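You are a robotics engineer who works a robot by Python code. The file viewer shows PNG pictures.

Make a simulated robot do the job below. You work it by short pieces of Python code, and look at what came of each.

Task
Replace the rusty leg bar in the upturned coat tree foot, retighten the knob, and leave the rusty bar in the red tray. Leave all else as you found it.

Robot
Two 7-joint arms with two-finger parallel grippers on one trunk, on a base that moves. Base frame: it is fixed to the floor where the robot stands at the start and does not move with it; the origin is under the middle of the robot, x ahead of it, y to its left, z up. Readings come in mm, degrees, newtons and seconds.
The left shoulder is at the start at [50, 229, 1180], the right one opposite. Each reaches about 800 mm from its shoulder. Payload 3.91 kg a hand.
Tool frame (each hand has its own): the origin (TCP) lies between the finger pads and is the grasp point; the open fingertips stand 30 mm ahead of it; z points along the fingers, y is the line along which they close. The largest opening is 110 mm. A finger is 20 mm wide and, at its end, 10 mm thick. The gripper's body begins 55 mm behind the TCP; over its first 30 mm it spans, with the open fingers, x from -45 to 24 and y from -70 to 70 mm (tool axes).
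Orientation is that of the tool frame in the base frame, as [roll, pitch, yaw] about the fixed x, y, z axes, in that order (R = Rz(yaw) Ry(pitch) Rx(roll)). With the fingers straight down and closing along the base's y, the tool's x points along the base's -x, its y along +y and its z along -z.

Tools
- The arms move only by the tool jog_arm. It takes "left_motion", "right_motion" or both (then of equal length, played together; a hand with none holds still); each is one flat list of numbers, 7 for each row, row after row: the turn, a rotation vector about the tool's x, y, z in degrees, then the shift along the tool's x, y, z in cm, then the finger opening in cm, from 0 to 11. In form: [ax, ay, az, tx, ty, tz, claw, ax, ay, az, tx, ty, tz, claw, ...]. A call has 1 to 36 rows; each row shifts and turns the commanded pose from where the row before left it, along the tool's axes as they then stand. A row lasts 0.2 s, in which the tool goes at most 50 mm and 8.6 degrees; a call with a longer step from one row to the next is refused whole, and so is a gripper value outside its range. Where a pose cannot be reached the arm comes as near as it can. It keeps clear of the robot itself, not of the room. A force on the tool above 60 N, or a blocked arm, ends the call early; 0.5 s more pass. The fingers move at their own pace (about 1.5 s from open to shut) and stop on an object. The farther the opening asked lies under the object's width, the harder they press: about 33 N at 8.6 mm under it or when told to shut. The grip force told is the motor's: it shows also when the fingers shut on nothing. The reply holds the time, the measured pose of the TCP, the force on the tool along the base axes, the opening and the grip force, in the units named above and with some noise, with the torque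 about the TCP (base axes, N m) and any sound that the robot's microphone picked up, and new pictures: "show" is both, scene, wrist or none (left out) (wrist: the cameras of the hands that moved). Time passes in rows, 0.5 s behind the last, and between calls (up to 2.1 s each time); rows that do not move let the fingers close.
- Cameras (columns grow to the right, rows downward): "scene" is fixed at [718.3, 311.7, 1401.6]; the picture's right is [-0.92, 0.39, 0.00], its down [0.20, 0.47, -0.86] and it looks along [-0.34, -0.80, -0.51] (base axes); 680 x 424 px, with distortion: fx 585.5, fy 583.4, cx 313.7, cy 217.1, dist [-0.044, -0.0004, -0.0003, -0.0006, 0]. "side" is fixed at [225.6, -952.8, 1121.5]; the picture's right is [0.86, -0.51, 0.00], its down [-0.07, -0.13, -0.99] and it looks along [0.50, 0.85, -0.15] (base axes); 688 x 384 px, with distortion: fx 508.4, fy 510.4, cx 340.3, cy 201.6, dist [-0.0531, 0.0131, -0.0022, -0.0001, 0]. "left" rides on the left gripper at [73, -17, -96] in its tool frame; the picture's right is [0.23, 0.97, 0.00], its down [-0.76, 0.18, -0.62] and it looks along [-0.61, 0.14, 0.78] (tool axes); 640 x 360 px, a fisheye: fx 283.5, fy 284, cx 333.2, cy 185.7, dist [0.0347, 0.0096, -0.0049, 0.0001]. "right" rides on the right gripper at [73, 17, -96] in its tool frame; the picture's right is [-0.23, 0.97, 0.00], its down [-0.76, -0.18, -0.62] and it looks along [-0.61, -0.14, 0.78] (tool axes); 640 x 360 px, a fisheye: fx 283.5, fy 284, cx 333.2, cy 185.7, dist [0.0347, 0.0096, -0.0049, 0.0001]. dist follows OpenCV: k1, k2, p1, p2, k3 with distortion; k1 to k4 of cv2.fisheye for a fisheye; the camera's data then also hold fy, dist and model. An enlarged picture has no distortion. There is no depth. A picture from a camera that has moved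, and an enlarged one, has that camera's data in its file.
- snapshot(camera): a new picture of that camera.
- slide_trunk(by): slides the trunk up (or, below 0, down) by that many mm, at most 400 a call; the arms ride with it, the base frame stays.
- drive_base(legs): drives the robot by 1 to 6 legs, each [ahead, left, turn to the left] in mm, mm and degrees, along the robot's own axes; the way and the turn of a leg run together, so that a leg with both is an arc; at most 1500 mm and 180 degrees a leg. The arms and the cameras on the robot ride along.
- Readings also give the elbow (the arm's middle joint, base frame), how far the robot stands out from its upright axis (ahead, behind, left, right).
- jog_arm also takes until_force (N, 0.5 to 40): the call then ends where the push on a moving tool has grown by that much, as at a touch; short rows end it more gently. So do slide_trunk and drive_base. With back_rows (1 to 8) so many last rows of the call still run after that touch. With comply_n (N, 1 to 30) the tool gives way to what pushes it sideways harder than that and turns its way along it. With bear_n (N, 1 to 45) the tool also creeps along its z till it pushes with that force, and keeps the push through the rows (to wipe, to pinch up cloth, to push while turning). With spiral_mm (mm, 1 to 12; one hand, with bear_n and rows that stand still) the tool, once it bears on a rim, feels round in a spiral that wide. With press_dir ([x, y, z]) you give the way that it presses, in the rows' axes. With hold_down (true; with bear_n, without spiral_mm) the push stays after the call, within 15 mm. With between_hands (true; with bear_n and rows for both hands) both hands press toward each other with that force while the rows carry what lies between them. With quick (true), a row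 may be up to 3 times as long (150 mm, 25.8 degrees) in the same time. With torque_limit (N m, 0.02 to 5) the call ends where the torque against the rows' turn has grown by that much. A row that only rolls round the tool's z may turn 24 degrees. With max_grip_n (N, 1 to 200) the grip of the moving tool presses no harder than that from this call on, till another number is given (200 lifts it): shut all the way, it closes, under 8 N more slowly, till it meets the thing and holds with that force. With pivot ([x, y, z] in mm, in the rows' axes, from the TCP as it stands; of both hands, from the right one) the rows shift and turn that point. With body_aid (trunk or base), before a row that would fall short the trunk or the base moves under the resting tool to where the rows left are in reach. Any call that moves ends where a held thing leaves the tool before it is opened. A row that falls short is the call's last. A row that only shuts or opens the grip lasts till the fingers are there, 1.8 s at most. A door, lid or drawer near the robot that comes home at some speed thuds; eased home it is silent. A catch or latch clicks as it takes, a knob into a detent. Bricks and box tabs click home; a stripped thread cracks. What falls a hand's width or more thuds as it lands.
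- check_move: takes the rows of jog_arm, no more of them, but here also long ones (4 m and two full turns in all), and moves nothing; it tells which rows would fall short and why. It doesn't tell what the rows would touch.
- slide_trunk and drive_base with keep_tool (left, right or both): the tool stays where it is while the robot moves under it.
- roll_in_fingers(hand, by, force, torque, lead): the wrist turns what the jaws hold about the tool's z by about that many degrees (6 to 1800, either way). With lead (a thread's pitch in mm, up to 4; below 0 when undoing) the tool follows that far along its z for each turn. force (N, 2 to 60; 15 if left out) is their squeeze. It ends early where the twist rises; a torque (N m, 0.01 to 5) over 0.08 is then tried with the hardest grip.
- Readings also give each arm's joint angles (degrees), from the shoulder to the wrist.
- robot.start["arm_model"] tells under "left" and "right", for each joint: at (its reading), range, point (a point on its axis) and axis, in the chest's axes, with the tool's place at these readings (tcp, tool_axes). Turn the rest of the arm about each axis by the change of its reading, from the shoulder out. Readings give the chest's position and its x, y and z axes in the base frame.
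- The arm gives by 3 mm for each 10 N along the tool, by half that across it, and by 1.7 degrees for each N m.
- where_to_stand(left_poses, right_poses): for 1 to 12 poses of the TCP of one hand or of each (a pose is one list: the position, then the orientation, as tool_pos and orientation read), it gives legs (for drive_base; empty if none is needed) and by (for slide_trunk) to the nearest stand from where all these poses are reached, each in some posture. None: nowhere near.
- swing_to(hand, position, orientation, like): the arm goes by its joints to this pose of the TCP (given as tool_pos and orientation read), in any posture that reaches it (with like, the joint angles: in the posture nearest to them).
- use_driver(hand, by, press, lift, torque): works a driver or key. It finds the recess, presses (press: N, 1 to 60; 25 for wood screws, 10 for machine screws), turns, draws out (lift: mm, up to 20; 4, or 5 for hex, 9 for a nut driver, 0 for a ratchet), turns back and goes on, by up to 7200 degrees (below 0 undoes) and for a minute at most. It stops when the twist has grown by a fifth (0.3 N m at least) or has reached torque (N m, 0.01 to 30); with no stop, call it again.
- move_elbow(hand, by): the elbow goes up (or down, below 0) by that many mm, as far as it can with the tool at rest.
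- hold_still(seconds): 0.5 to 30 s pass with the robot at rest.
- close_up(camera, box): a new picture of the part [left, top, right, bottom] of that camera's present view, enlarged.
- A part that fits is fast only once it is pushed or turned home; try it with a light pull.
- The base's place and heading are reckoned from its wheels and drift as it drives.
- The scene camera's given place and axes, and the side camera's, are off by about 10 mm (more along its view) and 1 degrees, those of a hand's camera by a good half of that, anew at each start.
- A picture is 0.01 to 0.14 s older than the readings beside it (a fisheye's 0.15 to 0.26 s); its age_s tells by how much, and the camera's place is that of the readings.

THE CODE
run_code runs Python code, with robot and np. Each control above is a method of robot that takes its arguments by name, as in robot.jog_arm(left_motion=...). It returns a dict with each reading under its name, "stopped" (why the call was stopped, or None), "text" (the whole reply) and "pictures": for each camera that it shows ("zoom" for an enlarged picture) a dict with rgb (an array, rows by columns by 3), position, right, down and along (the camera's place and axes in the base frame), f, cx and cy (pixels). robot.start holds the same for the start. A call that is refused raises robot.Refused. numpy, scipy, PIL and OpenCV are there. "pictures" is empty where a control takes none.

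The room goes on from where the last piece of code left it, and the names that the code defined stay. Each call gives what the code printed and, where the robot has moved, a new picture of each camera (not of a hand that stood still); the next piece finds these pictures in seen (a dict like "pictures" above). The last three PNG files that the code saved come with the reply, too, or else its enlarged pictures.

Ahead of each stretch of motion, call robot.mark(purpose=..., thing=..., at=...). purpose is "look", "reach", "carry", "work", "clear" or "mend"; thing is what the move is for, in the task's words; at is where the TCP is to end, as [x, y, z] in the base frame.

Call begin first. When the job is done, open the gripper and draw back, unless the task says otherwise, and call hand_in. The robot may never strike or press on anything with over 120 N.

Request:
begin()

```text
The code runs in /workdir/runs/start0.
time_s: 0.0
left_tool_pos: [350.2, -40.8, 1036.0]
left_orientation: [-180.0, 0.0, -180.0]
left_ft_force: [0.8, 0.3, 0.4]
left_torque: [0.01, -0.01, 0.02]
left_opening: 109.8
left_gripper_force: 0.0
left_joint angles: [92.3, 9.2, -83.9, 104.4, -86.2, 95.7, -84.5]
left_elbow: [357.0, 258.9, 1193.2]
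right_tool_pos: [362.5, -399.6, 1082.7]
right_orientation: [-180.0, 0.1, -180.0]
right_ft_force: [0.8, -0.1, -0.7]
right_torque: [0.01, -0.02, 0.0]
right_opening: 110.1
right_gripper_force: 0.1
right_joint angles: [-4.8, 124.3, 0.4, 113.7, 120.3, -72.7, 20.6]
right_elbow: [84.2, -485.4, 1352.7]
trunk travel left (down, up): [-400.0, 103.0]
robot x, y, heading: [0.8, -0.8, -0.0]
stands out: [412.0, 295.0, 311.0, 557.0]
chest position: [0.5, -0.5, 1180.0]
chest axes: [[1.0, 0.0, 0.0], [0.0, 1.0, 0.0], [0.0, 0.0, 1.0]]
at 0 s; pictures: scene, right, left, side
```

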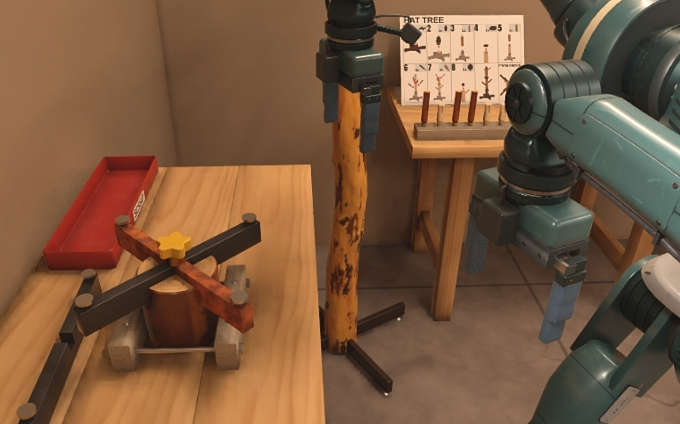

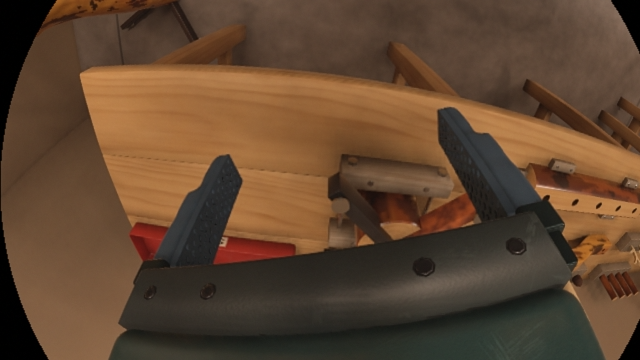

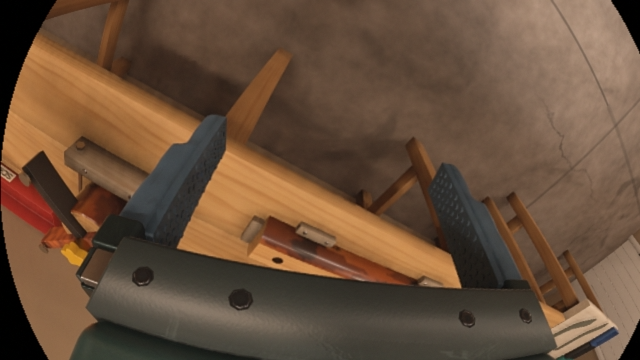

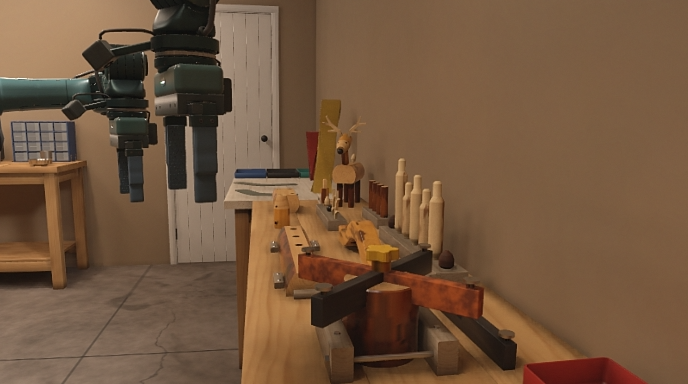

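```python
from PIL import Image
import cv2
def save(p,name):
    Image.fromarray(p['rgb']).save(name)
a=robot.close_up(camera='scene',box=[60,190,280,380]); za=a['pictures']['zoom']; save(za,'a.png')
print({k:v for k,v in za.items() if k!='rgb'}, za['rgb'].shape)
b=robot.close_up(camera='side',box=[280,220,530,384]); zb=b['pictures']['zoom']; save(zb,'b.png')
c=robot.close_up(camera='scene',box=[390,5,535,110]); zc=c['pictures']['zoom']; save(zc,'c.png')
print(robot.start.keys())
print(robot.start['arm_model'])
```

```text
{'position': array([ 718.3,  311.7, 1401.6]), 'right': array([-0.9213,  0.3888,  0.    ]), 'down': array([ 0.1964,  0.4654, -0.863 ]), 'along': array([-0.3356, -0.7951, -0.5051]), 'f': 1285.0, 'cx': 658.5, 'cy': 60.0, 'age_s': 0.082} (423, 680, 3)
dict_keys(['stopped', 'text', 'time_s', 'left_tool_pos', 'left_orientation', 'left_ft_force', 'left_torque', 'left_opening', 'left_gripper_force', 'left_joint angles', 'left_elbow', 'right_tool_pos', 'right_orientation', 'right_ft_force', 'right_torque', 'right_opening', 'right_gripper_force', 'right_joint angles', 'right_elbow', 'trunk travel left (down, up)', 'robot x, y, heading', 'stands out', 'chest position', 'chest axes', 'pictures', 'arm_model'])
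{'left': {'at': [92.29, 9.19, -83.86, 104.37, -86.18, 95.74, -84.5], 'range': [[-66.0, 170.0], [-23.0, 147.0], [-147.0, 147.0], [2.0, 144.0], [-164.0, 164.0], [-115.0, 115.0], [-172.0, 172.0]], 'point': [[50.0, 164.6, 0.0], [50.0, 229.0, 0.0], [141.7, 243.9, 3.7], [358.9, 258.9, 14.5], [369.6, 162.0, 25.4], [350.2, -40.0, 45.8], [350.2, -40.0, -9.2]], 'axis': [[0.0, -1.0, 0.0], [-0.04, 0.0, 0.9992], [-0.9864, -0.1597, -0.0395], [0.0569, -0.1056, -0.9928], [0.0952, 0.9904, -0.0999], [0.9954, -0.0956, 0.0001], [-0.0001, -0.0001, 1.0]], 'slides': [False, False, False, False, False, False, False], 'tcp': [350.2, -40.0, -144.2], 'tool_axes': [[-1.0, -0.0003, -0.0001], [-0.0003, 1.0, 0.0001], [0.0001, 0.0001, -1.0]]}, 'right': {'at': [-4.81, 124.27, 0.36, 113.69, 120.33, -72.68, 20.57], 'range': [[-66.0, 170.0], [-23.0, 147.0], [-147.0, 147.0], [2.0, 144.0], [-164.0, 164.0], [-115.0, 115.0], [-172.0, 172.0]], 'point': [[50.0, -164.6, 0.0], [50.0, -229.0, 0.0], [54.4, -305.9, 52.2], [84.6, -485.1, 172.4], [179.3, -468.0, 153.5], [361.6, -399.6, 92.7], [361.6, -399.6, 37.7]], 'axis': [[0.0, -1.0, 0.0], [-0.9965, 0.0, 0.0839], [0.0473, -0.8264, 0.5611], [0.0631, 0.5631, 0.824], [0.8939, 0.3353, -0.2976], [0.3513, -0.9363, 0.0001], [0.0001, -0.0001, -1.0]], 'slides': [False, False, False, False, False, False, False], 'tcp': [361.6, -399.6, -97.3], 'tool_axes': [[-1.0, 0.0001, -0.0001], [0.0001, 1.0, -0.0001], [0.0001, -0.0001, -1.0]]}}
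at 0 s; pictures: a.png, b.png, c.png
```

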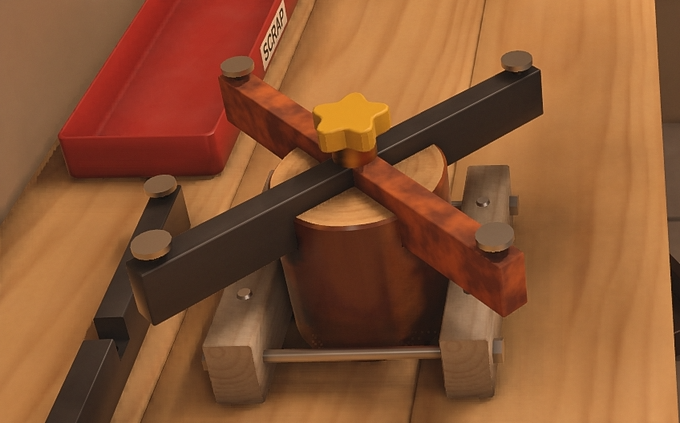

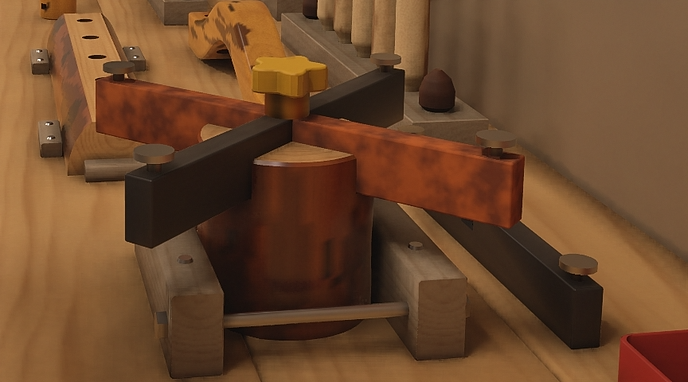

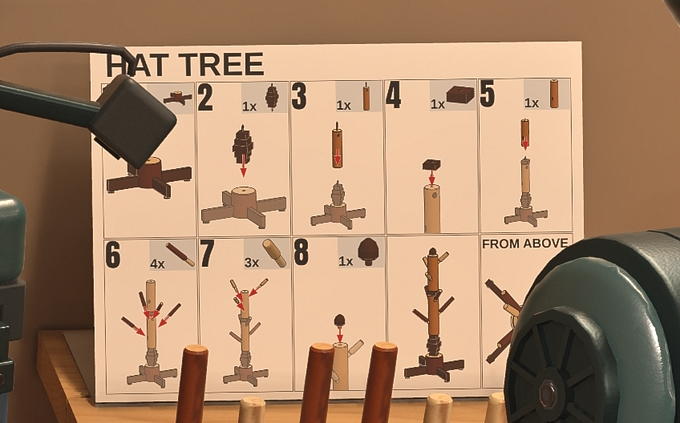

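```python
Z={}
def zoom(cam,box,name):
    r=robot.close_up(camera=cam,box=box); z=r['pictures']['zoom']; save(z,name+'.png'); Z[name]=z
    print(name,{k:(np.round(v,4).tolist() if hasattr(v,'tolist') else v) for k,v in z.items() if k!='rgb'}, z['rgb'].shape)
    return z
Z['a']=za;Z['b']=zb
zoom('scene',[120,215,235,290],'s1')
zoom('scene',[0,255,200,424],'s2')
zoom('side',[330,235,445,300],'d1')
```

```text
s1 {'position': [718.3, 311.7, 1401.6], 'right': [-0.9213, 0.3888, 0.0], 'down': [0.1964, 0.4654, -0.863], 'along': [-0.3356, -0.7951, -0.5051], 'f': 3274.2, 'cx': 1104.5, 'cy': 11.9, 'age_s': 0.082} (423, 680, 3)
s2 {'position': [718.3, 311.7, 1401.6], 'right': [-0.9213, 0.3888, 0.0], 'down': [0.1964, 0.4654, -0.863], 'along': [-0.3356, -0.7951, -0.5051], 'f': 1428.3, 'cx': 868.6, 'cy': -93.0, 'age_s': 0.082} (423, 680, 3)
d1 {'position': [225.6, -952.8, 1121.5], 'right': [0.8614, -0.5079, 0.0], 'down': [-0.0747, -0.1266, -0.9891], 'along': [0.5024, 0.852, -0.147], 'f': 2976.6, 'cx': 66.1, 'cy': -195.3, 'age_s': 0.04} (382, 688, 3)
at 0 s; pictures: s1.png, s2.png, d1.png
```

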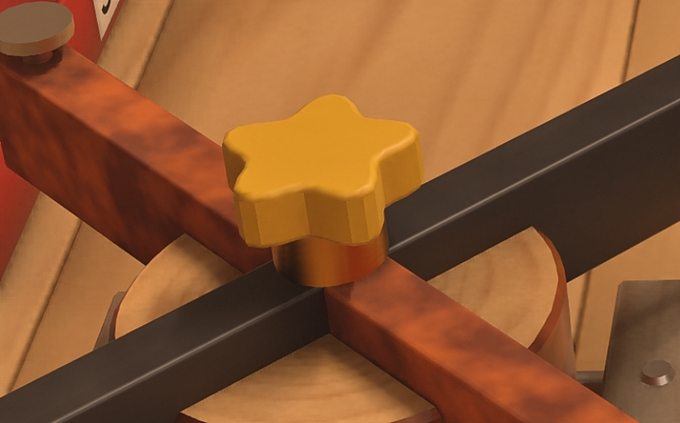

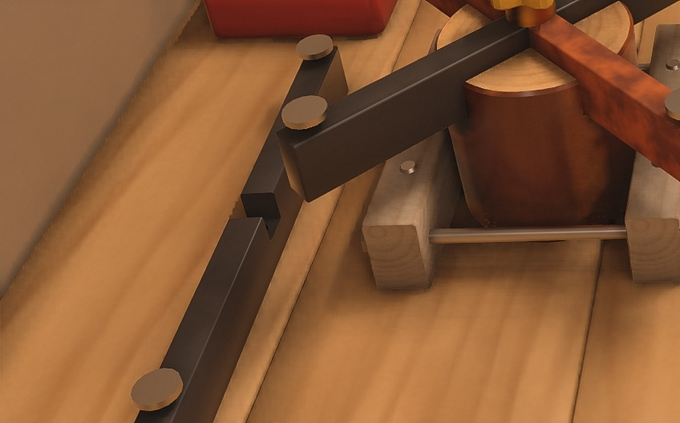

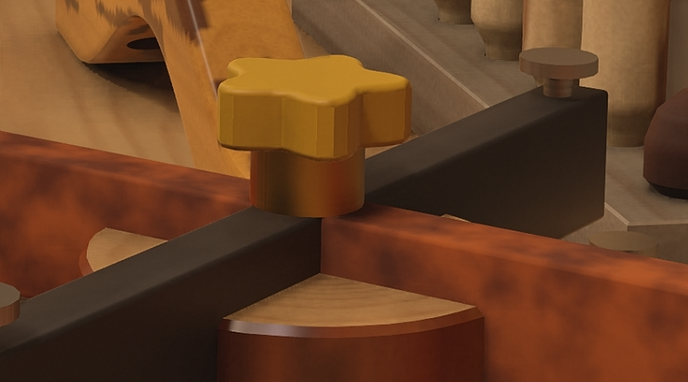

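```python
def ray(z,u,v):
    if 'dist' in z and z.get('dist') is not None:
        K=np.array([[z['f'],0,z['cx']],[0,z.get('fy',z['f']),z['cy']],[0,0,1.]])
        pt=np.array([[[u,v]]],float)
        if 'fish' in str(z.get('model','')):
            x,y=cv2.fisheye.undistortPoints(pt,K,np.array(z['dist'],float)[:4]).ravel()
        else:
            x,y=cv2.undistortPoints(pt,K,np.array(z['dist'],float)).ravel()
    else:
        x=(u-z['cx'])/z['f']; y=(v-z['cy'])/z['f']
    d=np.array(z['right'])*x+np.array(z['down'])*y+np.array(z['along'])
    return np.array(z['position'],float), d/np.linalg.norm(d)
def tri(*obs):
    A=np.zeros((3,3));b=np.zeros(3);rs=[]
    for z,u,v in obs:
        if isinstance(z,str): z=Z[z]
        o,d=ray(z,u,v); M=np.eye(3)-np.outer(d,d);A+=M;b+=M@o;rs.append((o,M))
    p=np.linalg.solve(A,b)
    return np.round(p,1),[round(float(np.linalg.norm(M@(p-o))),1) for o,M in rs]
def onz(z,u,v,h):
    if isinstance(z,str): z=Z[z]
    o,d=ray(z,u,v); return np.round(o+d*(h-o[2])/d[2],1)
print('knob',tri(('s1',322,146),('d1',314,75)))
print('rust +y',tri(('a',495,235),('b',118,66)))
print('rust -y',tri(('a',237,65),('b',496,136)))
print('blk -y',tri(('a',516,60),('b',154,151)))
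print('blk +y',tri(('a',151,243),('b',386,57)))
print('spare -y',tri(('a',160,185),('b',578,262)))
print({k:v for k,v in robot.start['pictures']['right'].items() if k!='rgb'})
print({k:v for k,v in robot.start['pictures']['scene'].items() if k!='rgb'})
zoom('scene',[20,140,220,290],'s3')
zoom('right',[300,130,480,260],'r1')
zoom('left',[0,120,160,290],'l1')
```

```text
knob (array([ 626.9, -395.6,  958. ]), [4.9, 4.9])
rust +y (array([ 572.6, -271.5,  935.3]), [2.7, 2.7])
rust -y (array([ 683.3, -513.1,  938.7]), [8.7, 8.7])
blk -y (array([ 501.6, -453.4,  938.8]), [3.6, 3.6])
blk +y (array([ 754.9, -334. ,  935.9]), [6.9, 6.9])
spare -y (array([ 750.4, -515.5,  853. ]), [8.5, 8.5])
{'position': array([ 288.3, -382.9, 1178.5]), 'right': array([2.290e-01, 9.734e-01, 6.000e-04]), 'down': array([ 0.7609, -0.1794,  0.6236]), 'along': array([ 0.6071, -0.1424, -0.7818]), 'f': 283.5, 'cx': 333.2, 'cy': 185.7, 'fy': 284.0, 'dist': array([ 0.0347,  0.0096, -0.0049,  0.0001]), 'model': 'fisheye', 'age_s': 0.215}
{'position': array([ 718.3,  311.7, 1401.6]), 'right': array([-0.9213,  0.3888,  0.    ]), 'down': array([ 0.1964,  0.4654, -0.863 ]), 'along': array([-0.3356, -0.7951, -0.5051]), 'f': 585.5, 'cx': 313.7, 'cy': 217.1, 'fy': 583.4, 'dist': array([-0.044 , -0.0004, -0.0003, -0.0006,  0.    ]), 'model': 'radial', 'age_s': 0.082}
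s3 {'position': [718.3, 311.7, 1401.6], 'right': [-0.9213, 0.3888, 0.0], 'down': [0.1964, 0.4654, -0.863], 'along': [-0.3356, -0.7951, -0.5051], 'f': 1627.5, 'cx': 883.1, 'cy': 217.3, 'age_s': 0.082} (423, 680, 3)
r1 {'position': [288.3, -382.9, 1178.5], 'right': [0.229, 0.9734, 0.0006], 'down': [0.7609, -0.1794, 0.6236], 'along': [0.6071, -0.1424, -0.7818], 'f': 919.5, 'cx': 110.4, 'cy': 285.3, 'age_s': 0.215} (640, 640, 3)
l1 {'position': [278.4, -58.2, 1131.8], 'right': [-0.2267, 0.974, -0.0004], 'down': [0.7615, 0.1776, 0.6234], 'along': [0.6072, 0.1409, -0.7819], 'f': 149.2, 'cx': 319.8, 'cy': 319.8, 'age_s': 0.221} (640, 640, 3)
at 0 s; pictures: s3.png, r1.png, l1.png
```

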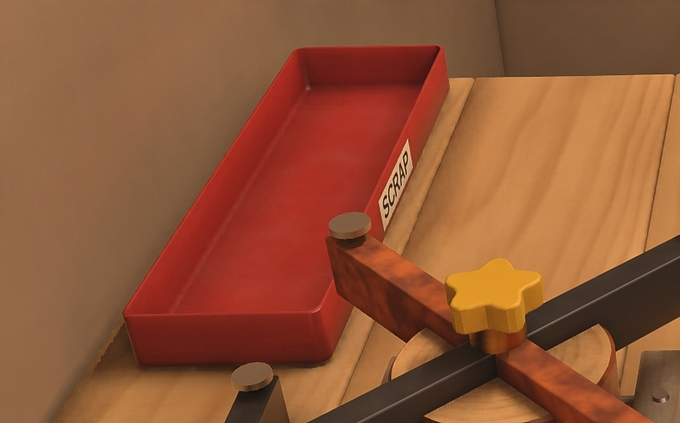

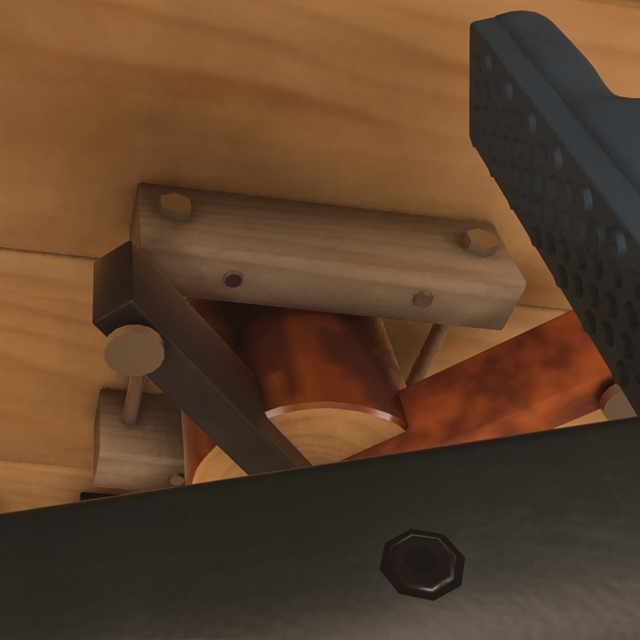

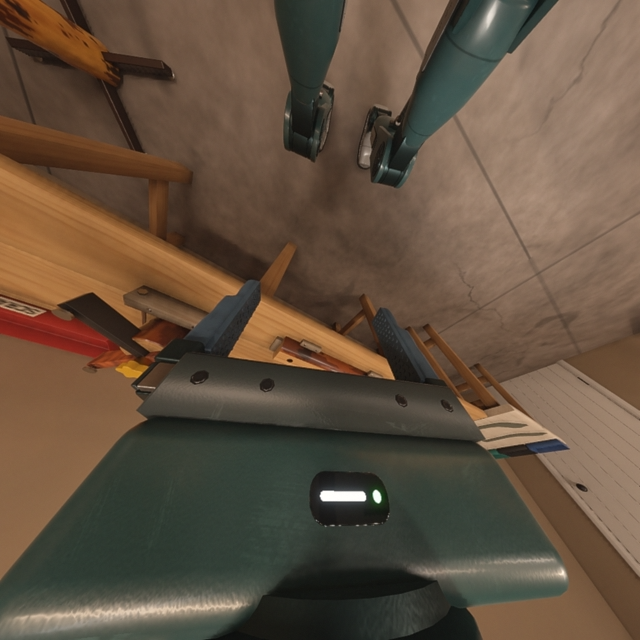

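```python
zoom('scene',[300,80,420,160],'sf_r')
zoom('scene',[440,220,620,350],'sf_l')
zoom('side',[105,140,235,212],'df')
```

```text
sf_r {'position': [718.3, 311.7, 1401.6], 'right': [-0.9213, 0.3888, 0.0], 'down': [0.1964, 0.4654, -0.863], 'along': [-0.3356, -0.7951, -0.5051], 'f': 3067.3, 'cx': 96.0, 'cy': 723.7, 'age_s': 0.082} (423, 680, 3)
sf_l {'position': [718.3, 311.7, 1401.6], 'right': [-0.9213, 0.3888, 0.0], 'down': [0.1964, 0.4654, -0.863], 'along': [-0.3356, -0.7951, -0.5051], 'f': 1869.4, 'cx': -359.1, 'cy': -9.6, 'age_s': 0.082} (423, 680, 3)
df {'position': [225.6, -952.8, 1121.5], 'right': [0.8614, -0.5079, 0.0], 'down': [-0.0747, -0.1266, -0.9891], 'along': [0.5024, 0.852, -0.147], 'f': 2642.3, 'cx': 1236.3, 'cy': 323.6, 'age_s': 0.04} (382, 688, 3)
at 0 s; pictures: sf_r.png, sf_l.png, df.png
```

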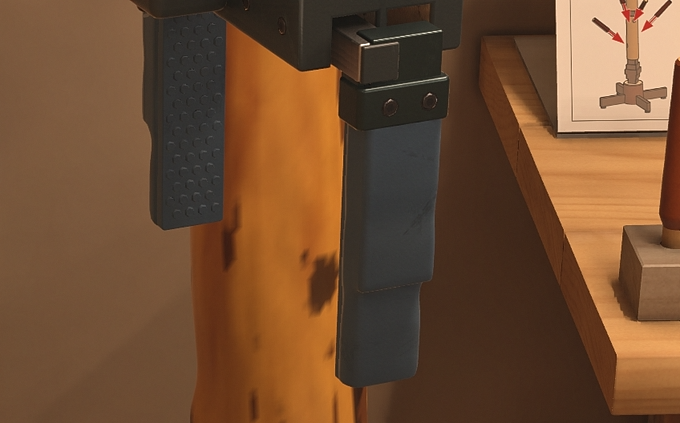

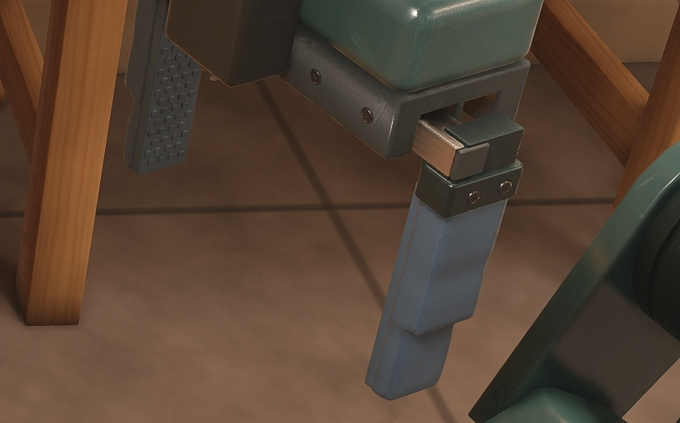

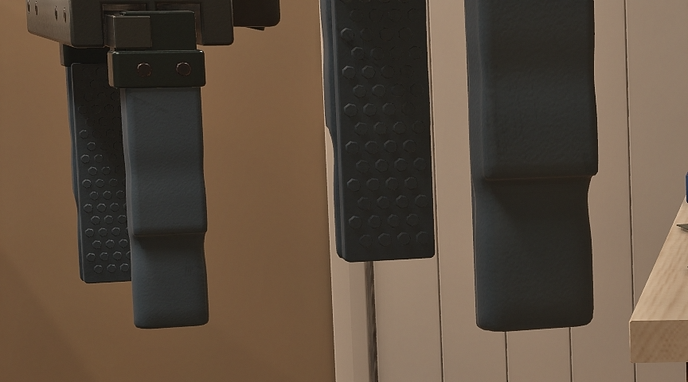

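```python
from scipy.optimize import least_squares
from scipy.spatial.transform import Rotation as Rot
def camname(z):
    p=np.array(z['position'])
    if np.linalg.norm(p-[718.3,311.7,1401.6])<1: return 'scene'
    if np.linalg.norm(p-[225.6,-952.8,1121.5])<1: return 'side'
def corr(z,c):
    R=Rot.from_rotvec(np.radians(c[3:6])).as_matrix(); q=dict(z)
    q['position']=np.array(z['position'])+c[:3]
    for k in('right','down','along'): q[k]=R@np.array(z[k])
    return q
def proj(z,P):
    d=np.array(P,float)-z['position']; x,y,w=d@z['right'],d@z['down'],d@z['along']
    if z.get('model')=='fisheye':
        r=np.hypot(x,y); th=np.arctan2(r,w); k=z['dist']; td=th*(1+k[0]*th**2+k[1]*th**4+k[2]*th**6+k[3]*th**8)
        return np.stack([z['cx']+z['f']*td*x/r, z['cy']+z['fy']*td*y/r],-1)
    x=x/w;y=y/w
    if z.get('model')=='radial':
        k=z['dist'];r2=x*x+y*y;s=1+k[0]*r2+k[1]*r2*r2
        x,y=x*s+2*k[2]*x*y+k[3]*(r2+2*x*x), y*s+k[2]*(r2+2*y*y)+2*k[3]*x*y
    return np.stack([z['cx']+z['f']*x, z['cy']+z.get('fy',z['f'])*y],-1)
known=[('sf_r',(193,225),(362.2,-454.6,1052.7)),('sf_r',(384,383),(362.2,-335.6,1052.7)),('sf_l',(162,169),(350.2,-95.5,1006)),('sf_l',(413,393),(350.2,23.5,1006)),
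('df',(391,260),(362.2,-344.6,1052.7)),('df',(538,329),(362.2,-463.6,1052.7)),('df',(84,282),(340.2,14.4,1006)),('df',(172,327),(350.2,-104.5,1006))]
shared={'knob':[('s1',322,146),('d1',314,75)],'r+':[('a',495,235),('b',118,66)],'r-':[('a',237,65),('b',496,136)],'b-':[('a',516,60),('b',154,151)],'b+':[('a',151,243),('b',386,57)],'s-':[('a',160,185),('b',578,262)]}
names=list(shared)
x0=np.r_[np.zeros(12),np.concatenate([tri(*shared[n])[0] for n in names])]
def res(x):
    C={'scene':x[:6],'side':x[6:12]};r=[]
    for c in C.values(): r+=list(c[:3]/10)+list(c[3:]/0.8)
    def e(n,uv,P,s):
        z=corr(Z[n],C[camname(Z[n])]); dist=np.linalg.norm(np.array(P)-z['position'])
        return list((proj(z,P)-uv)*dist/z['f']/s)
    for n,uv,P in known: r+=e(n,uv,P,1.0)
    PP={n:x[12+3*i:15+3*i] for i,n in enumerate(names)}
    for n in names:
        for m,u,v in shared[n]: r+=e(m,(u,v),PP[n],0.6)
    zs=np.array([PP[n][2] for n in('r+','r-','b+','b-')]); r+=list((zs-zs.mean())/0.4)
    r+=list(((PP['r+']+PP['r-'])/2-PP['knob'])[:2]/0.7)+list(((PP['b+']+PP['b-'])/2-PP['knob'])[:2]/0.7)
    a=PP['r+']-PP['r-'];b=PP['b+']-PP['b-']
    r+=[(np.linalg.norm(a)-np.linalg.norm(b))/0.5, a@b/np.linalg.norm(a)/2]
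    return np.array(r)
s=least_squares(res,x0); print(np.round(s.x[:12],2), s.cost); print(np.round(s.fun,1))
CC={'scene':s.x[:6],'side':s.x[6:12]}
PP={n:s.x[12+3*i:15+3*i] for i,n in enumerate(names)}
for n in names: print(n,np.round(PP[n],1))
a=PP['r+']-PP['r-'];b=PP['b+']-PP['b-'];print(np.linalg.norm(a),np.linalg.norm(b),np.degrees(np.arctan2(a[1],a[0])),np.degrees(np.arctan2(b[1],b[0])))
def cz(n):
    z=Z[n] if isinstance(n,str) else n
    return corr(z,CC[camname(z)])
print('r1 pad',onz('r1',135,351,PP['b-'][2]))
```

```text
[  0.43   1.03 -10.22   0.61  -0.36  -0.13   2.79   4.74   5.4   -0.21
  -0.29   0.19] 7.328319785512292
[ 0.   0.1 -1.   0.8 -0.4 -0.2  0.3  0.5  0.5 -0.3 -0.4  0.2  0.3  0.2
 -0.4 -0.1  0.7  0.3 -0.5 -0.2 -0.1 -0.4  0.2 -0.1 -0.   0.3  0.   0.
 -2.   0.2 -1.8  0.1  0.8  0.1  0.7 -0.3  0.3 -0.1  0.4  0.2  0.4 -0.
  0.4  0.2  0.5 -0.2  0.2 -0.   0.   0.   0.  -0.  -0.1  0.1 -0.1  0.1
  0.1  0.4  0.6  0.4 -0.2 -0.1]
knob [ 636.  -370.5  955.8]
r+ [ 581.4 -246.6  934.4]
r- [ 690.8 -493.8  934.5]
b- [ 512.7 -424.8  934.5]
b+ [ 760.2 -315.6  934.4]
s- [ 757.3 -498.3  848.8]
270.3869241894557 270.47481111687085 113.87483890010374 23.81390054350428
r1 pad [ 509.3 -425.7  934.5]
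at 0 s; pictures: none, as the robot has not moved
```

```python
def T(*obs): return tri(*[(cz(n),u,v) for n,u,v in obs])
def O(n,u,v,h): return onz(cz(n),u,v,h)
print('spare+ pad',O('s2',157,386,848.8),'spare- pad',O('s2',314,45,848.8))
zoom('side',[295,270,365,335],'d2')
zoom('side',[445,265,545,380],'d3')
zoom('scene',[55,255,145,345],'s4')
```

```text
spare+ pad [ 848.8 -245.   848.8] spare- pad [ 757.5 -499.4  848.8]
d2 {'position': [225.6, -952.8, 1121.5], 'right': [0.8614, -0.5079, 0.0], 'down': [-0.0747, -0.1266, -0.9891], 'along': [0.5024, 0.852, -0.147], 'f': 2968.8, 'cx': 404.4, 'cy': -398.5, 'age_s': 0.04} (382, 688, 3)
d3 {'position': [225.6, -952.8, 1121.5], 'right': [0.8614, -0.5079, 0.0], 'down': [-0.0747, -0.1266, -0.9891], 'along': [0.5024, 0.852, -0.147], 'f': 1654.6, 'cx': -165.7, 'cy': -206.7, 'age_s': 0.04} (382, 688, 3)
s4 {'position': [718.3, 311.7, 1401.6], 'right': [-0.9213, 0.3888, 0.0], 'down': [0.1964, 0.4654, -0.863], 'along': [-0.3356, -0.7951, -0.5051], 'f': 2707.2, 'cx': 1335.4, 'cy': -176.6, 'age_s': 0.082} (423, 680, 3)
at 0 s; pictures: d2.png, d3.png, s4.png
```

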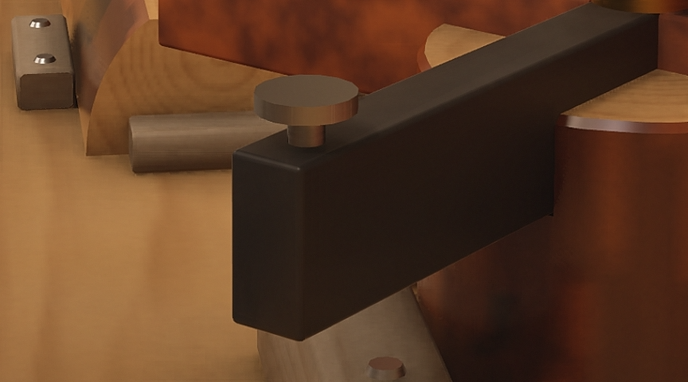

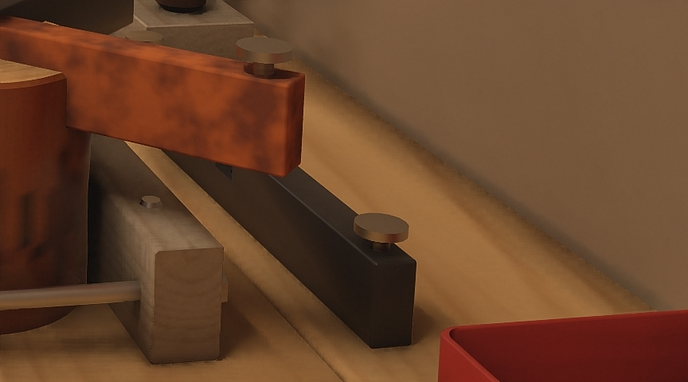

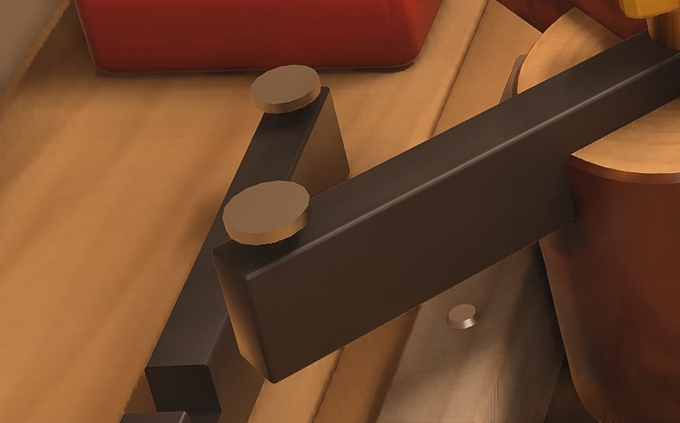

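```python
def onplane(z,u,v,p0,n):
    o,d=ray(z,u,v); n=np.array(n,float); return o+d*((np.array(p0)-o)@n)/(d@n)
C0=np.array([636.2,-370.3,0]); ub=np.array([np.cos(np.radians(23.85)),np.sin(np.radians(23.85)),0]); ur=np.array([-ub[1],ub[0],0])
def loc(P): d=P-C0; return np.round([d@ub,d@ur,P[2]],1)
for w in (8,9,10):
  print('w',w)
  for nm,uv in dict(endtop=(303,168),endbot=(303,341),slotbot=(553,215),slottop=(558,115),ctr_top=(658,14),ctr_wood=(658,70)).items():
    print(nm,loc(onplane(cz('d2'),*uv,C0-ur*w,ur)))
for uv in [(233,153),(233,320),(303,168),(303,341)]: print(loc(onplane(cz('d2'),*uv,C0-ub*150,ub)))
# knob dims
z=cz('d1'); n=np.array(C0)-z['position']; n[2]=0; n/=np.linalg.norm(n); t=np.array([n[1],-n[0],0])
for nm,uv in dict(hubL=(251,200),hubR=(364,200),starL=(218,90),starR=(411,88),starRb=(411,133)).items():
    P=onplane(z,*uv,C0,n); print(nm,round((P-C0)@t,1),round(P[2],1))
for uv in [(333,98),(412,128),(367,190),(245,190),(227,135)]:
    P=O('s1',*uv,955); d=P-C0; print(P, np.hypot(*d[:2]).round(1), np.degrees(np.arctan2(d[1],d[0])).round(1))
sc=robot.snapshot(camera='scene')['pictures']['scene']; Z['sc']=sc
def topdown(z,h,xr,yr,s=1.0):
    xs=np.arange(xr[1],xr[0],-1/s); ys=np.arange(yr[1],yr[0],-1/s)
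    X,Y=np.meshgrid(xs,ys,indexing='ij'); P=np.stack([X,Y,np.full_like(X,h)],-1)
    uv=proj(z,P).astype(np.float32)
    return cv2.remap(z['rgb'],uv[...,0],uv[...,1],cv2.INTER_CUBIC)
def grid(im,xr,yr,s,step):
    im=im.copy()
    for x in range(int(np.ceil(xr[0]/step))*step,int(xr[1]),step):
        r=int(round((xr[1]-x)*s)); cv2.line(im,(0,r),(im.shape[1],r),(0,255,255),1); cv2.putText(im,str(x),(2,r-2),0,0.4,(255,255,255),1)
    for y in range(int(np.ceil(yr[0]/step))*step,int(yr[1]),step):
        c=int(round((yr[1]-y)*s)); cv2.line(im,(c,0),(c,im.shape[0]),(0,255,255),1); cv2.putText(im,str(y),(c+2,12),0,0.4,(255,255,255),1)
    return im
xr=(200,1000);yr=(-1000,0)
Image.fromarray(grid(topdown(cz('sc'),798,xr,yr),xr,yr,1,100)).save('td.png')
```

```text
w 8
endtop [-147.1   -8.   923.5]
endbot [-147.    -8.   886.5]
slotbot [-52.7  -8.  885.7]
slottop [-51.2  -8.  909.3]
ctr_top [ -7.1  -8.  923. ]
ctr_wood [ -6.6  -8.  908.8]
w 9
endtop [-148.4   -9.   924.1]
endbot [-148.3   -9.   887.1]
slotbot [-54.3  -9.  886.4]
slottop [-52.8  -9.  909.9]
ctr_top [ -8.8  -9.  923.5]
ctr_wood [ -8.3  -9.  909.4]
w 10
endtop [-149.6  -10.   924.6]
endbot [-149.6  -10.   887.8]
slotbot [-55.9 -10.  887.1]
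slottop [-54.3 -10.  910.5]
ctr_top [-10.5 -10.  924.1]
ctr_wood [-10.  -10.  910.1]
[-150.     7.9  924.2]
[-150.     8.   888.1]
[-150.   -10.3  924.8]
[-150.   -10.3  888. ]
hubL -13.8 924.0
hubR 13.7 924.9
starL -22.2 951.4
starR 24.5 953.2
starRb 24.7 942.0
[ 627.8 -392.   955. ] 23.3 -111.2
[ 612.9 -370.8  955. ] 23.3 -178.8
[ 628.7 -348.3  955. ] 23.2 108.8
[ 655.3 -359.7  955. ] 21.8 29.0
[ 655.  -385.4  955. ] 24.1 -38.8
at 0 s; pictures: td.png
```

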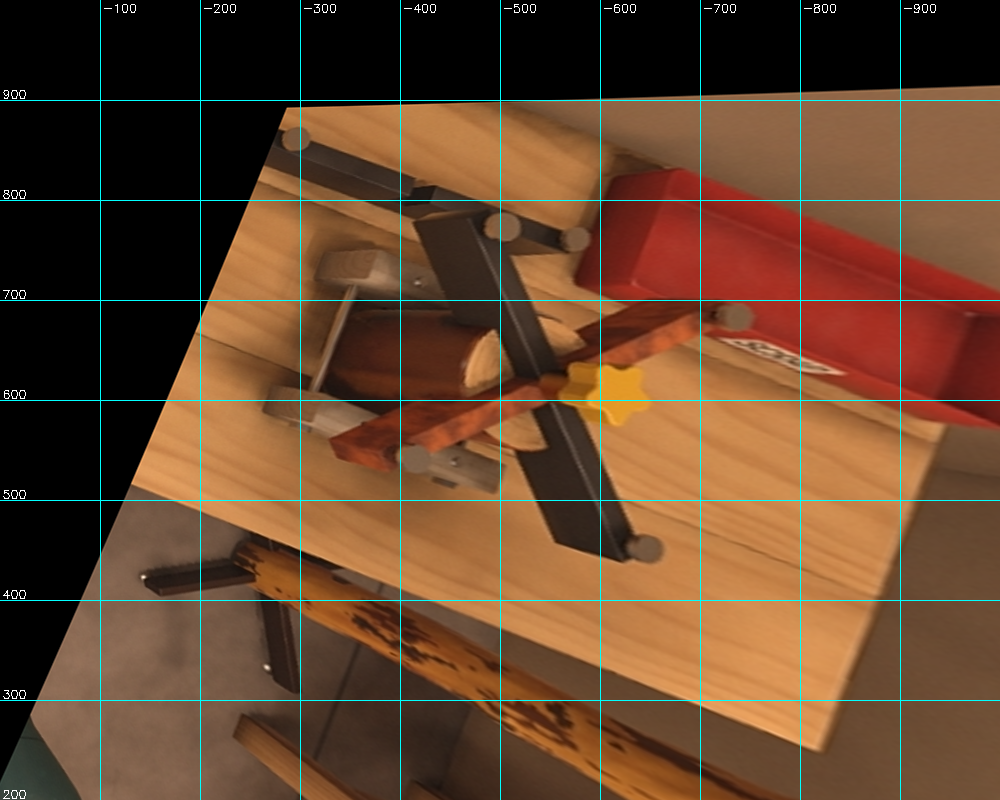

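```python
TH=np.radians(-21.0); U=np.array([np.cos(TH),np.sin(TH),0]); V=np.array([-U[1],U[0],0])
def uv_(P): d=np.array(P,float)-C0; return np.round([d@U,d@V,P[2]],1)
def W(u,v,z): return C0+U*u+V*v+[0,0,z]
print('tray corner',T(('s3',322,311),('d3',444,331)))
for h in (835,840,845):
    print(h,[uv_(O('s3',*p,h)).tolist() for p in [(123,316),(322,311),(444,45),(296,48)]])
print('tray bottom',[uv_(O('s3',*p,801)).tolist() for p in [(137,365),(330,361)]])
print('wall',[uv_(O('s2',*p,801)).tolist() for p in [(0,298),(200,12)]],[uv_(O('d3',*p,801)).tolist() for p in [(320,75),(655,308)]])
print('edge',[uv_(O('sc',*p,801)).tolist() for p in [(311,165),(324,420)]])
print('tree',uv_(O('sc',340,345,40)),uv_(O('sc',388,392,0)),uv_(O('sc',402,318,0)))
print('spare',uv_([757.4,-499,848]),uv_([848.8,-245,848]))
def pose(P,psi): return [float(x) for x in P]+[180,0,float((psi+180+180)%360-180)]
Rp=[pose(C0+ub*24+[0,0,942],23.85),pose(C0+ur*24+[0,0,942],113.85),pose(W(190,-310,859),69),pose(W(156,82,856),70),pose(W(156,82,1020),70)]
Lp=[pose(C0+[0,0,970],-20),pose(C0+[0,0,1080],-20)]
r=robot.where_to_stand(left_poses=Lp,right_poses=Rp); print(r['text'])
zoom('right',[60,0,600,200],'rw')
zoom('left',[100,0,560,200],'lw')
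zoom('scene',[400,180,680,424],'sb')
```

```text
tray corner (array([ 714.6, -564.9,  840.1]), [1.6, 1.6])
835 [[262.7, -158.6, 835.0], [144.0, -159.5, 835.0], [144.5, -538.9, 835.0], [262.1, -537.8, 835.0]]
840 [[258.9, -151.2, 840.0], [141.3, -152.1, 840.0], [141.6, -528.0, 840.0], [258.3, -526.9, 840.0]]
845 [[255.0, -143.8, 845.0], [138.4, -144.7, 845.0], [138.9, -517.2, 845.0], [254.5, -516.1, 845.0]]
tray bottom [[261.1, -155.1, 801.0], [144.1, -155.0, 801.0]]
wall [[292.2, 86.8, 801.0], [281.6, -185.6, 801.0]] [[290.9, 251.2, 801.0], [291.3, -73.2, 801.0]]
edge [[-203.3, -546.0, 801.0], [-197.0, 178.3, 801.0]]
tree [-302.3 -755.9   40. ] [-439.2 -584.7    0. ] [-538.6 -927.4    0. ]
spare [159.3 -76.7 848. ] [153.6 193.2 848. ]
legs: [[225.0, -300.0, 0.0], [0.0, 0.0, 15.0]]
by: 0.0
rw {'position': [288.3, -382.9, 1178.5], 'right': [0.229, 0.9734, 0.0006], 'down': [0.7609, -0.1794, 0.6236], 'along': [0.6071, -0.1424, -0.7818], 'f': 196.3, 'cx': 327.6, 'cy': 420.8, 'age_s': 0.215} (640, 640, 3)
lw {'position': [278.4, -58.2, 1131.8], 'right': [-0.2267, 0.974, -0.0004], 'down': [0.7615, 0.1776, 0.6234], 'along': [0.6072, 0.1409, -0.7819], 'f': 262.5, 'cx': 327.1, 'cy': 441.6, 'age_s': 0.221} (640, 640, 3)
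sb {'position': [718.3, 311.7, 1401.6], 'right': [-0.9213, 0.3888, 0.0], 'down': [0.1964, 0.4654, -0.863], 'along': [-0.3356, -0.7951, -0.5051], 'f': 987.8, 'cx': 39.0, 'cy': 63.8, 'age_s': 0.082} (423, 680, 3)
at 0 s; pictures: scene, side, rw.png, lw.png, sb.png
```

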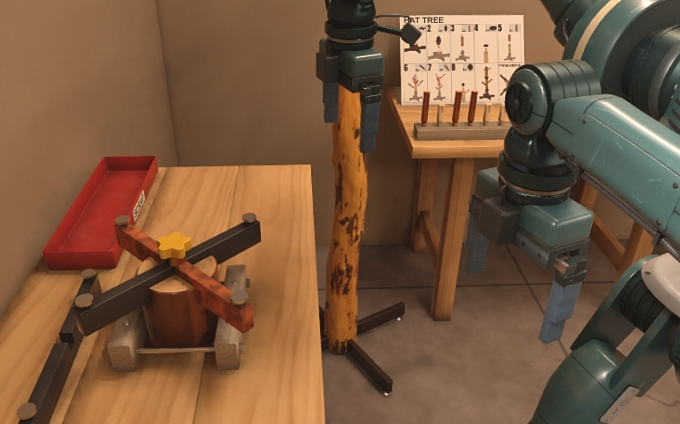

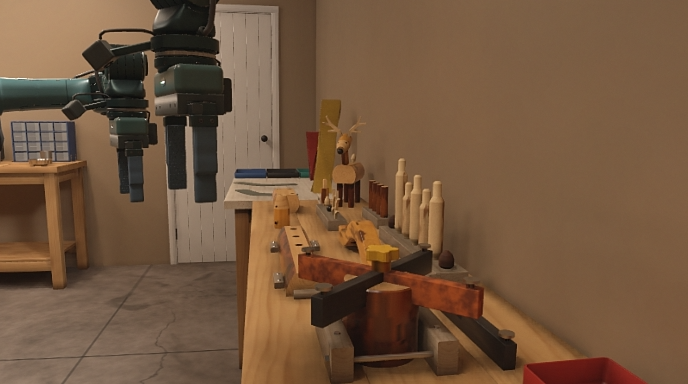

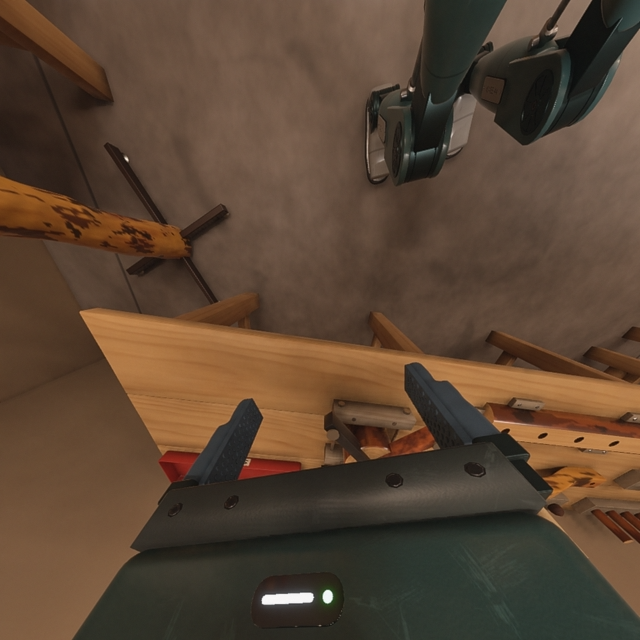

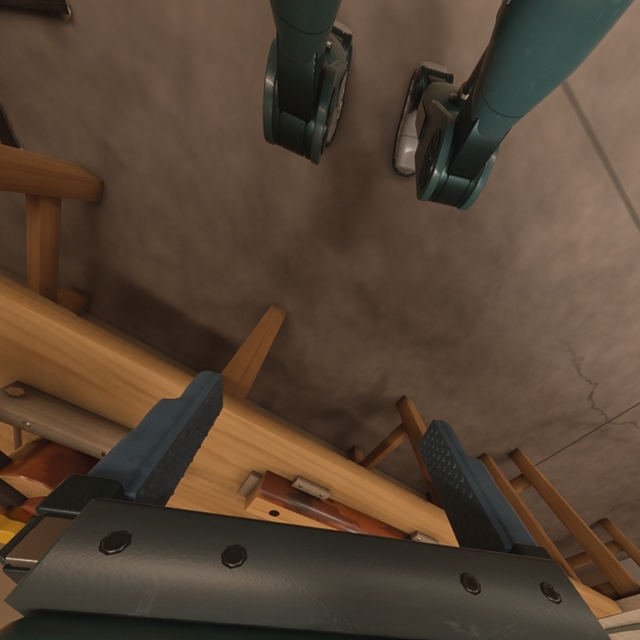

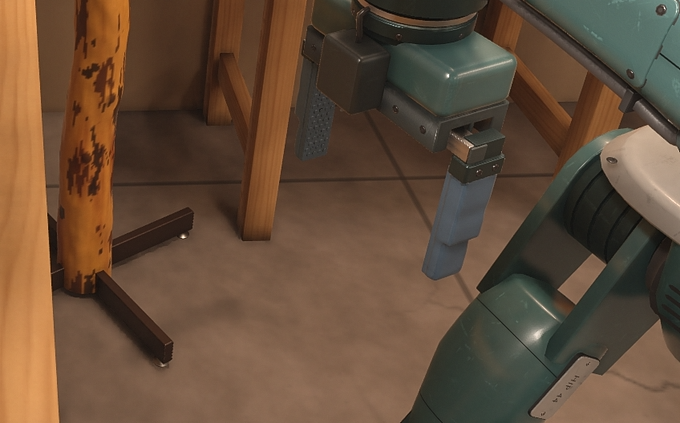

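```python
print('Rknee',tri(('rw',418,180),('lw',293,158)),'Lknee',tri(('rw',545,135),('lw',443,205)))
print('toe',onz('rw',378,182,20),onz('lw',405,175,20))
for a,b in [((255,303),(100,190)),((377,313),(280,308)),((491,333),(404,398))]:
    print('leg',uv_(onz('rw',*a,0)),uv_(onz('lw',*b,0)))
print('tree',uv_(onz('rw',185,241,40)),uv_(onz('rw',225,210,30)))
print('tree up',uv_(tri(('rw',0,205),(cz('sc'),348,190))[0]))
print('stand',uv_([225,-300,0]))
AM=robot.start['arm_model']
def fk(h,q):
    m=AM[h]; R=np.eye(3); t=np.zeros(3); pts=[]
    for i in range(7):
        p=np.array(m['point'][i]); a=np.array(m['axis'][i]); a=a/np.linalg.norm(a)
        pts.append(R@p+t)
        Ri=Rot.from_rotvec(a*np.radians(q[i]-m['at'][i])).as_matrix()
        t=t+R@(p-Ri@p); R=R@Ri
    return R@np.array(m['tcp'])+t, R@np.array(m['tool_axes']).T, np.array(pts)
def Rpsi(psi): return Rot.from_euler('xyz',[180,0,psi+180],degrees=True).as_matrix()
def ik(h,P,R,base,q0):
    bx,by,hd,cz_=base; Rb=Rot.from_euler('z',hd,degrees=True).as_matrix()
    p=Rb.T@(np.array(P)-[bx,by,cz_]); Rl=Rb.T@R; rg=np.array(AM[h]['range'])
    def f(q):
        pp,RR,_=fk(h,q); return np.r_[pp-p,Rot.from_matrix(RR@Rl.T).as_rotvec()*300,(q-q0)*0.01]
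    s=least_squares(f,np.clip(q0,rg[:,0]+3,rg[:,1]-3),bounds=(rg[:,0]+2,rg[:,1]-2))
    el=Rb@fk(h,s.x)[2][3]+[bx,by,cz_]
    return s.x,np.linalg.norm(s.fun[:6]),el
def test(base):
    print('base',np.round(base))
    for h,L in (('right',[('blk',C0+ub*24+[0,0,942],23.85),('blk up',C0+ub*24+[0,0,1020],23.85),('park',W(-20,-300,856),50),('rust',C0+ur*24+[0,0,942],113.85),('tray',W(190,-300,859),69),('tray up',W(190,-300,950),69),('spare',W(156,82,856),70),('spare up',W(156,82,1020),70)]),('left',[('knob',C0+[0,0,970],-20),('knob up',C0+[0,0,1080],-20)])):
        q=np.array(AM[h]['at'])
        for n,P,psi in L:
            q,e,el=ik(h,P,Rpsi(psi),base,q); print(' ',h,n,np.round(q),round(e,1),uv_(el))
for u,v,hd in [(-430,-20,0),(-420,0,-10),(-408,-82,15)]:
    b=W(u,v,0); test((b[0],b[1],hd,1180))
```

```text
Rknee (array([ 189.6, -139.8,  463.7]), [3.3, 3.3]) Lknee (array([178.6, 163.2, 407.5]), [3.1, 3.1])
toe [  92.9 -137.9   20. ] [ 95.  137.9  20. ]
leg [-113.5 -488.     0. ] [-133.1 -483.3    0. ]
leg [-154.2  153.1    0. ] [-149.8  139.8    0. ]
leg [-143.7  822.1    0. ] [-133.3  826.3    0. ]
tree [-314.9 -751.8   40. ] [-433.8 -568.5   30. ]
tree up [-321.  -819.9  584.2]
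stand [-409.1  -81.7    0. ]
base [ 228. -235.    0. 1180.]
  right blk [-64. 145.  51. 112. 102. -59.  43.] 32.8 [ -16.4 -283.3 1284. ]
  right blk up [-64. 145.  64. 108. 107. -73.  42.] 8.4 [ -17.5 -281.6 1288. ]
  right park [-64.  83.  38. 124.  72. -70. -19.] 0.0 [-205.4 -510.3 1154.6]
  right rust [-64. 145.  52. 118. 100. -59. -40.] 31.4 [ -16.5 -283.1 1284.4]
  right tray [-64. 142.   0.  74. 155. -40. -84.] 3.3 [ -19.6 -311.9 1269.2]
  right tray up [-50. 143.  -5.  78. 155. -48. -84.] 0.0 [ -46.1 -317.1 1325.4]
  right spare [-64. 145.  41.  99. 108. -44. -21.] 150.3 [ -15.8 -285.3 1281. ]
  right spare up [-64. 145.  60.  90. 111. -68. -23.] 93.7 [ -17.1 -282.  1286.7]
  left knob [  87.   -9.  -91.   74.  -93.   89. -117.] 0.0 [-158.2  255.6 1165.5]
  left knob up [  98.  -10.  -82.   71.  -85.   99. -118.] 0.0 [-160.   250.1 1222.6]
base [ 244. -220.  -10. 1180.]
  right blk [-64. 145.  55. 115. 102. -57.  37.] 75.4 [ -58.6 -330.5 1285.1]
  right blk up [-64. 145.  67. 112. 107. -70.  37.] 53.2 [ -59.4 -329.  1288.8]
  right park [-64. 103.  33. 119.  79. -60. -18.] 0.0 [-190.2 -493.3 1201.1]
  right rust [-64. 145.  56. 120. 100. -58. -47.] 71.0 [ -58.6 -330.4 1285.4]
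  right tray [-64. 145.  12.  76. 142. -41. -77.] 34.7 [ -59.4 -341.  1274.7]
  right tray up [-60. 145.  17.  69. 141. -57. -78.] 0.0 [ -66.1 -340.8 1292. ]
  right spare [-64. 145.  46. 104. 105. -43. -23.] 198.2 [ -58.2 -332.2 1282.4]
  right spare up [-64. 145.  64.  97. 109. -64. -25.] 145.6 [ -59.2 -329.3 1287.9]
  left knob [  87.    1.  -90.   85.  -93.   89. -106.] 0.0 [-107.8  280.6 1163.8]
  left knob up [  97.    0.  -82.   83.  -84.   99. -107.] 0.0 [-109.4  275.7 1220.7]
base [ 226. -301.   15. 1180.]
  right blk [-61. 145.  45. 115. 102. -57.  58.] 0.0 [  56.  -233.4 1293.9]
  right blk up [-52. 142.  50. 116. 112. -66.  54.] 0.0 [  41.2 -260.  1324.5]
  right park [-25. 127. -41. 137.  51. -21.  34.] 0.0 [ -11.2 -394.1 1331.4]
  right rust [-64. 145.  49. 120.  98. -59. -23.] 0.0 [  59.1 -230.  1285.5]
  right tray [-64.  94.  38.  94.  90. -64. -48.] 0.0 [ -23.1 -467.  1179.7]
  right tray up [-55.  87.  50.  98.  87. -85. -48.] 0.0 [ -45.1 -485.1 1168.9]
  right spare [-64. 145.  34.  96. 112. -44. -13.] 92.0 [  61.3 -232.4 1279.3]
  right spare up [-64. 145.  56.  85. 113. -72. -15.] 28.5 [  59.1 -228.7 1285.5]
  left knob [  87.  -16.  -91.   71.  -92.   89. -128.] 0.0 [-204.4  220.4 1166.3]
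  left knob up [  98.  -17.  -81.   68.  -85.   99. -129.] 0.0 [-205.6  214.4 1223.4]
at 0 s; pictures: none, as the robot has not moved
```

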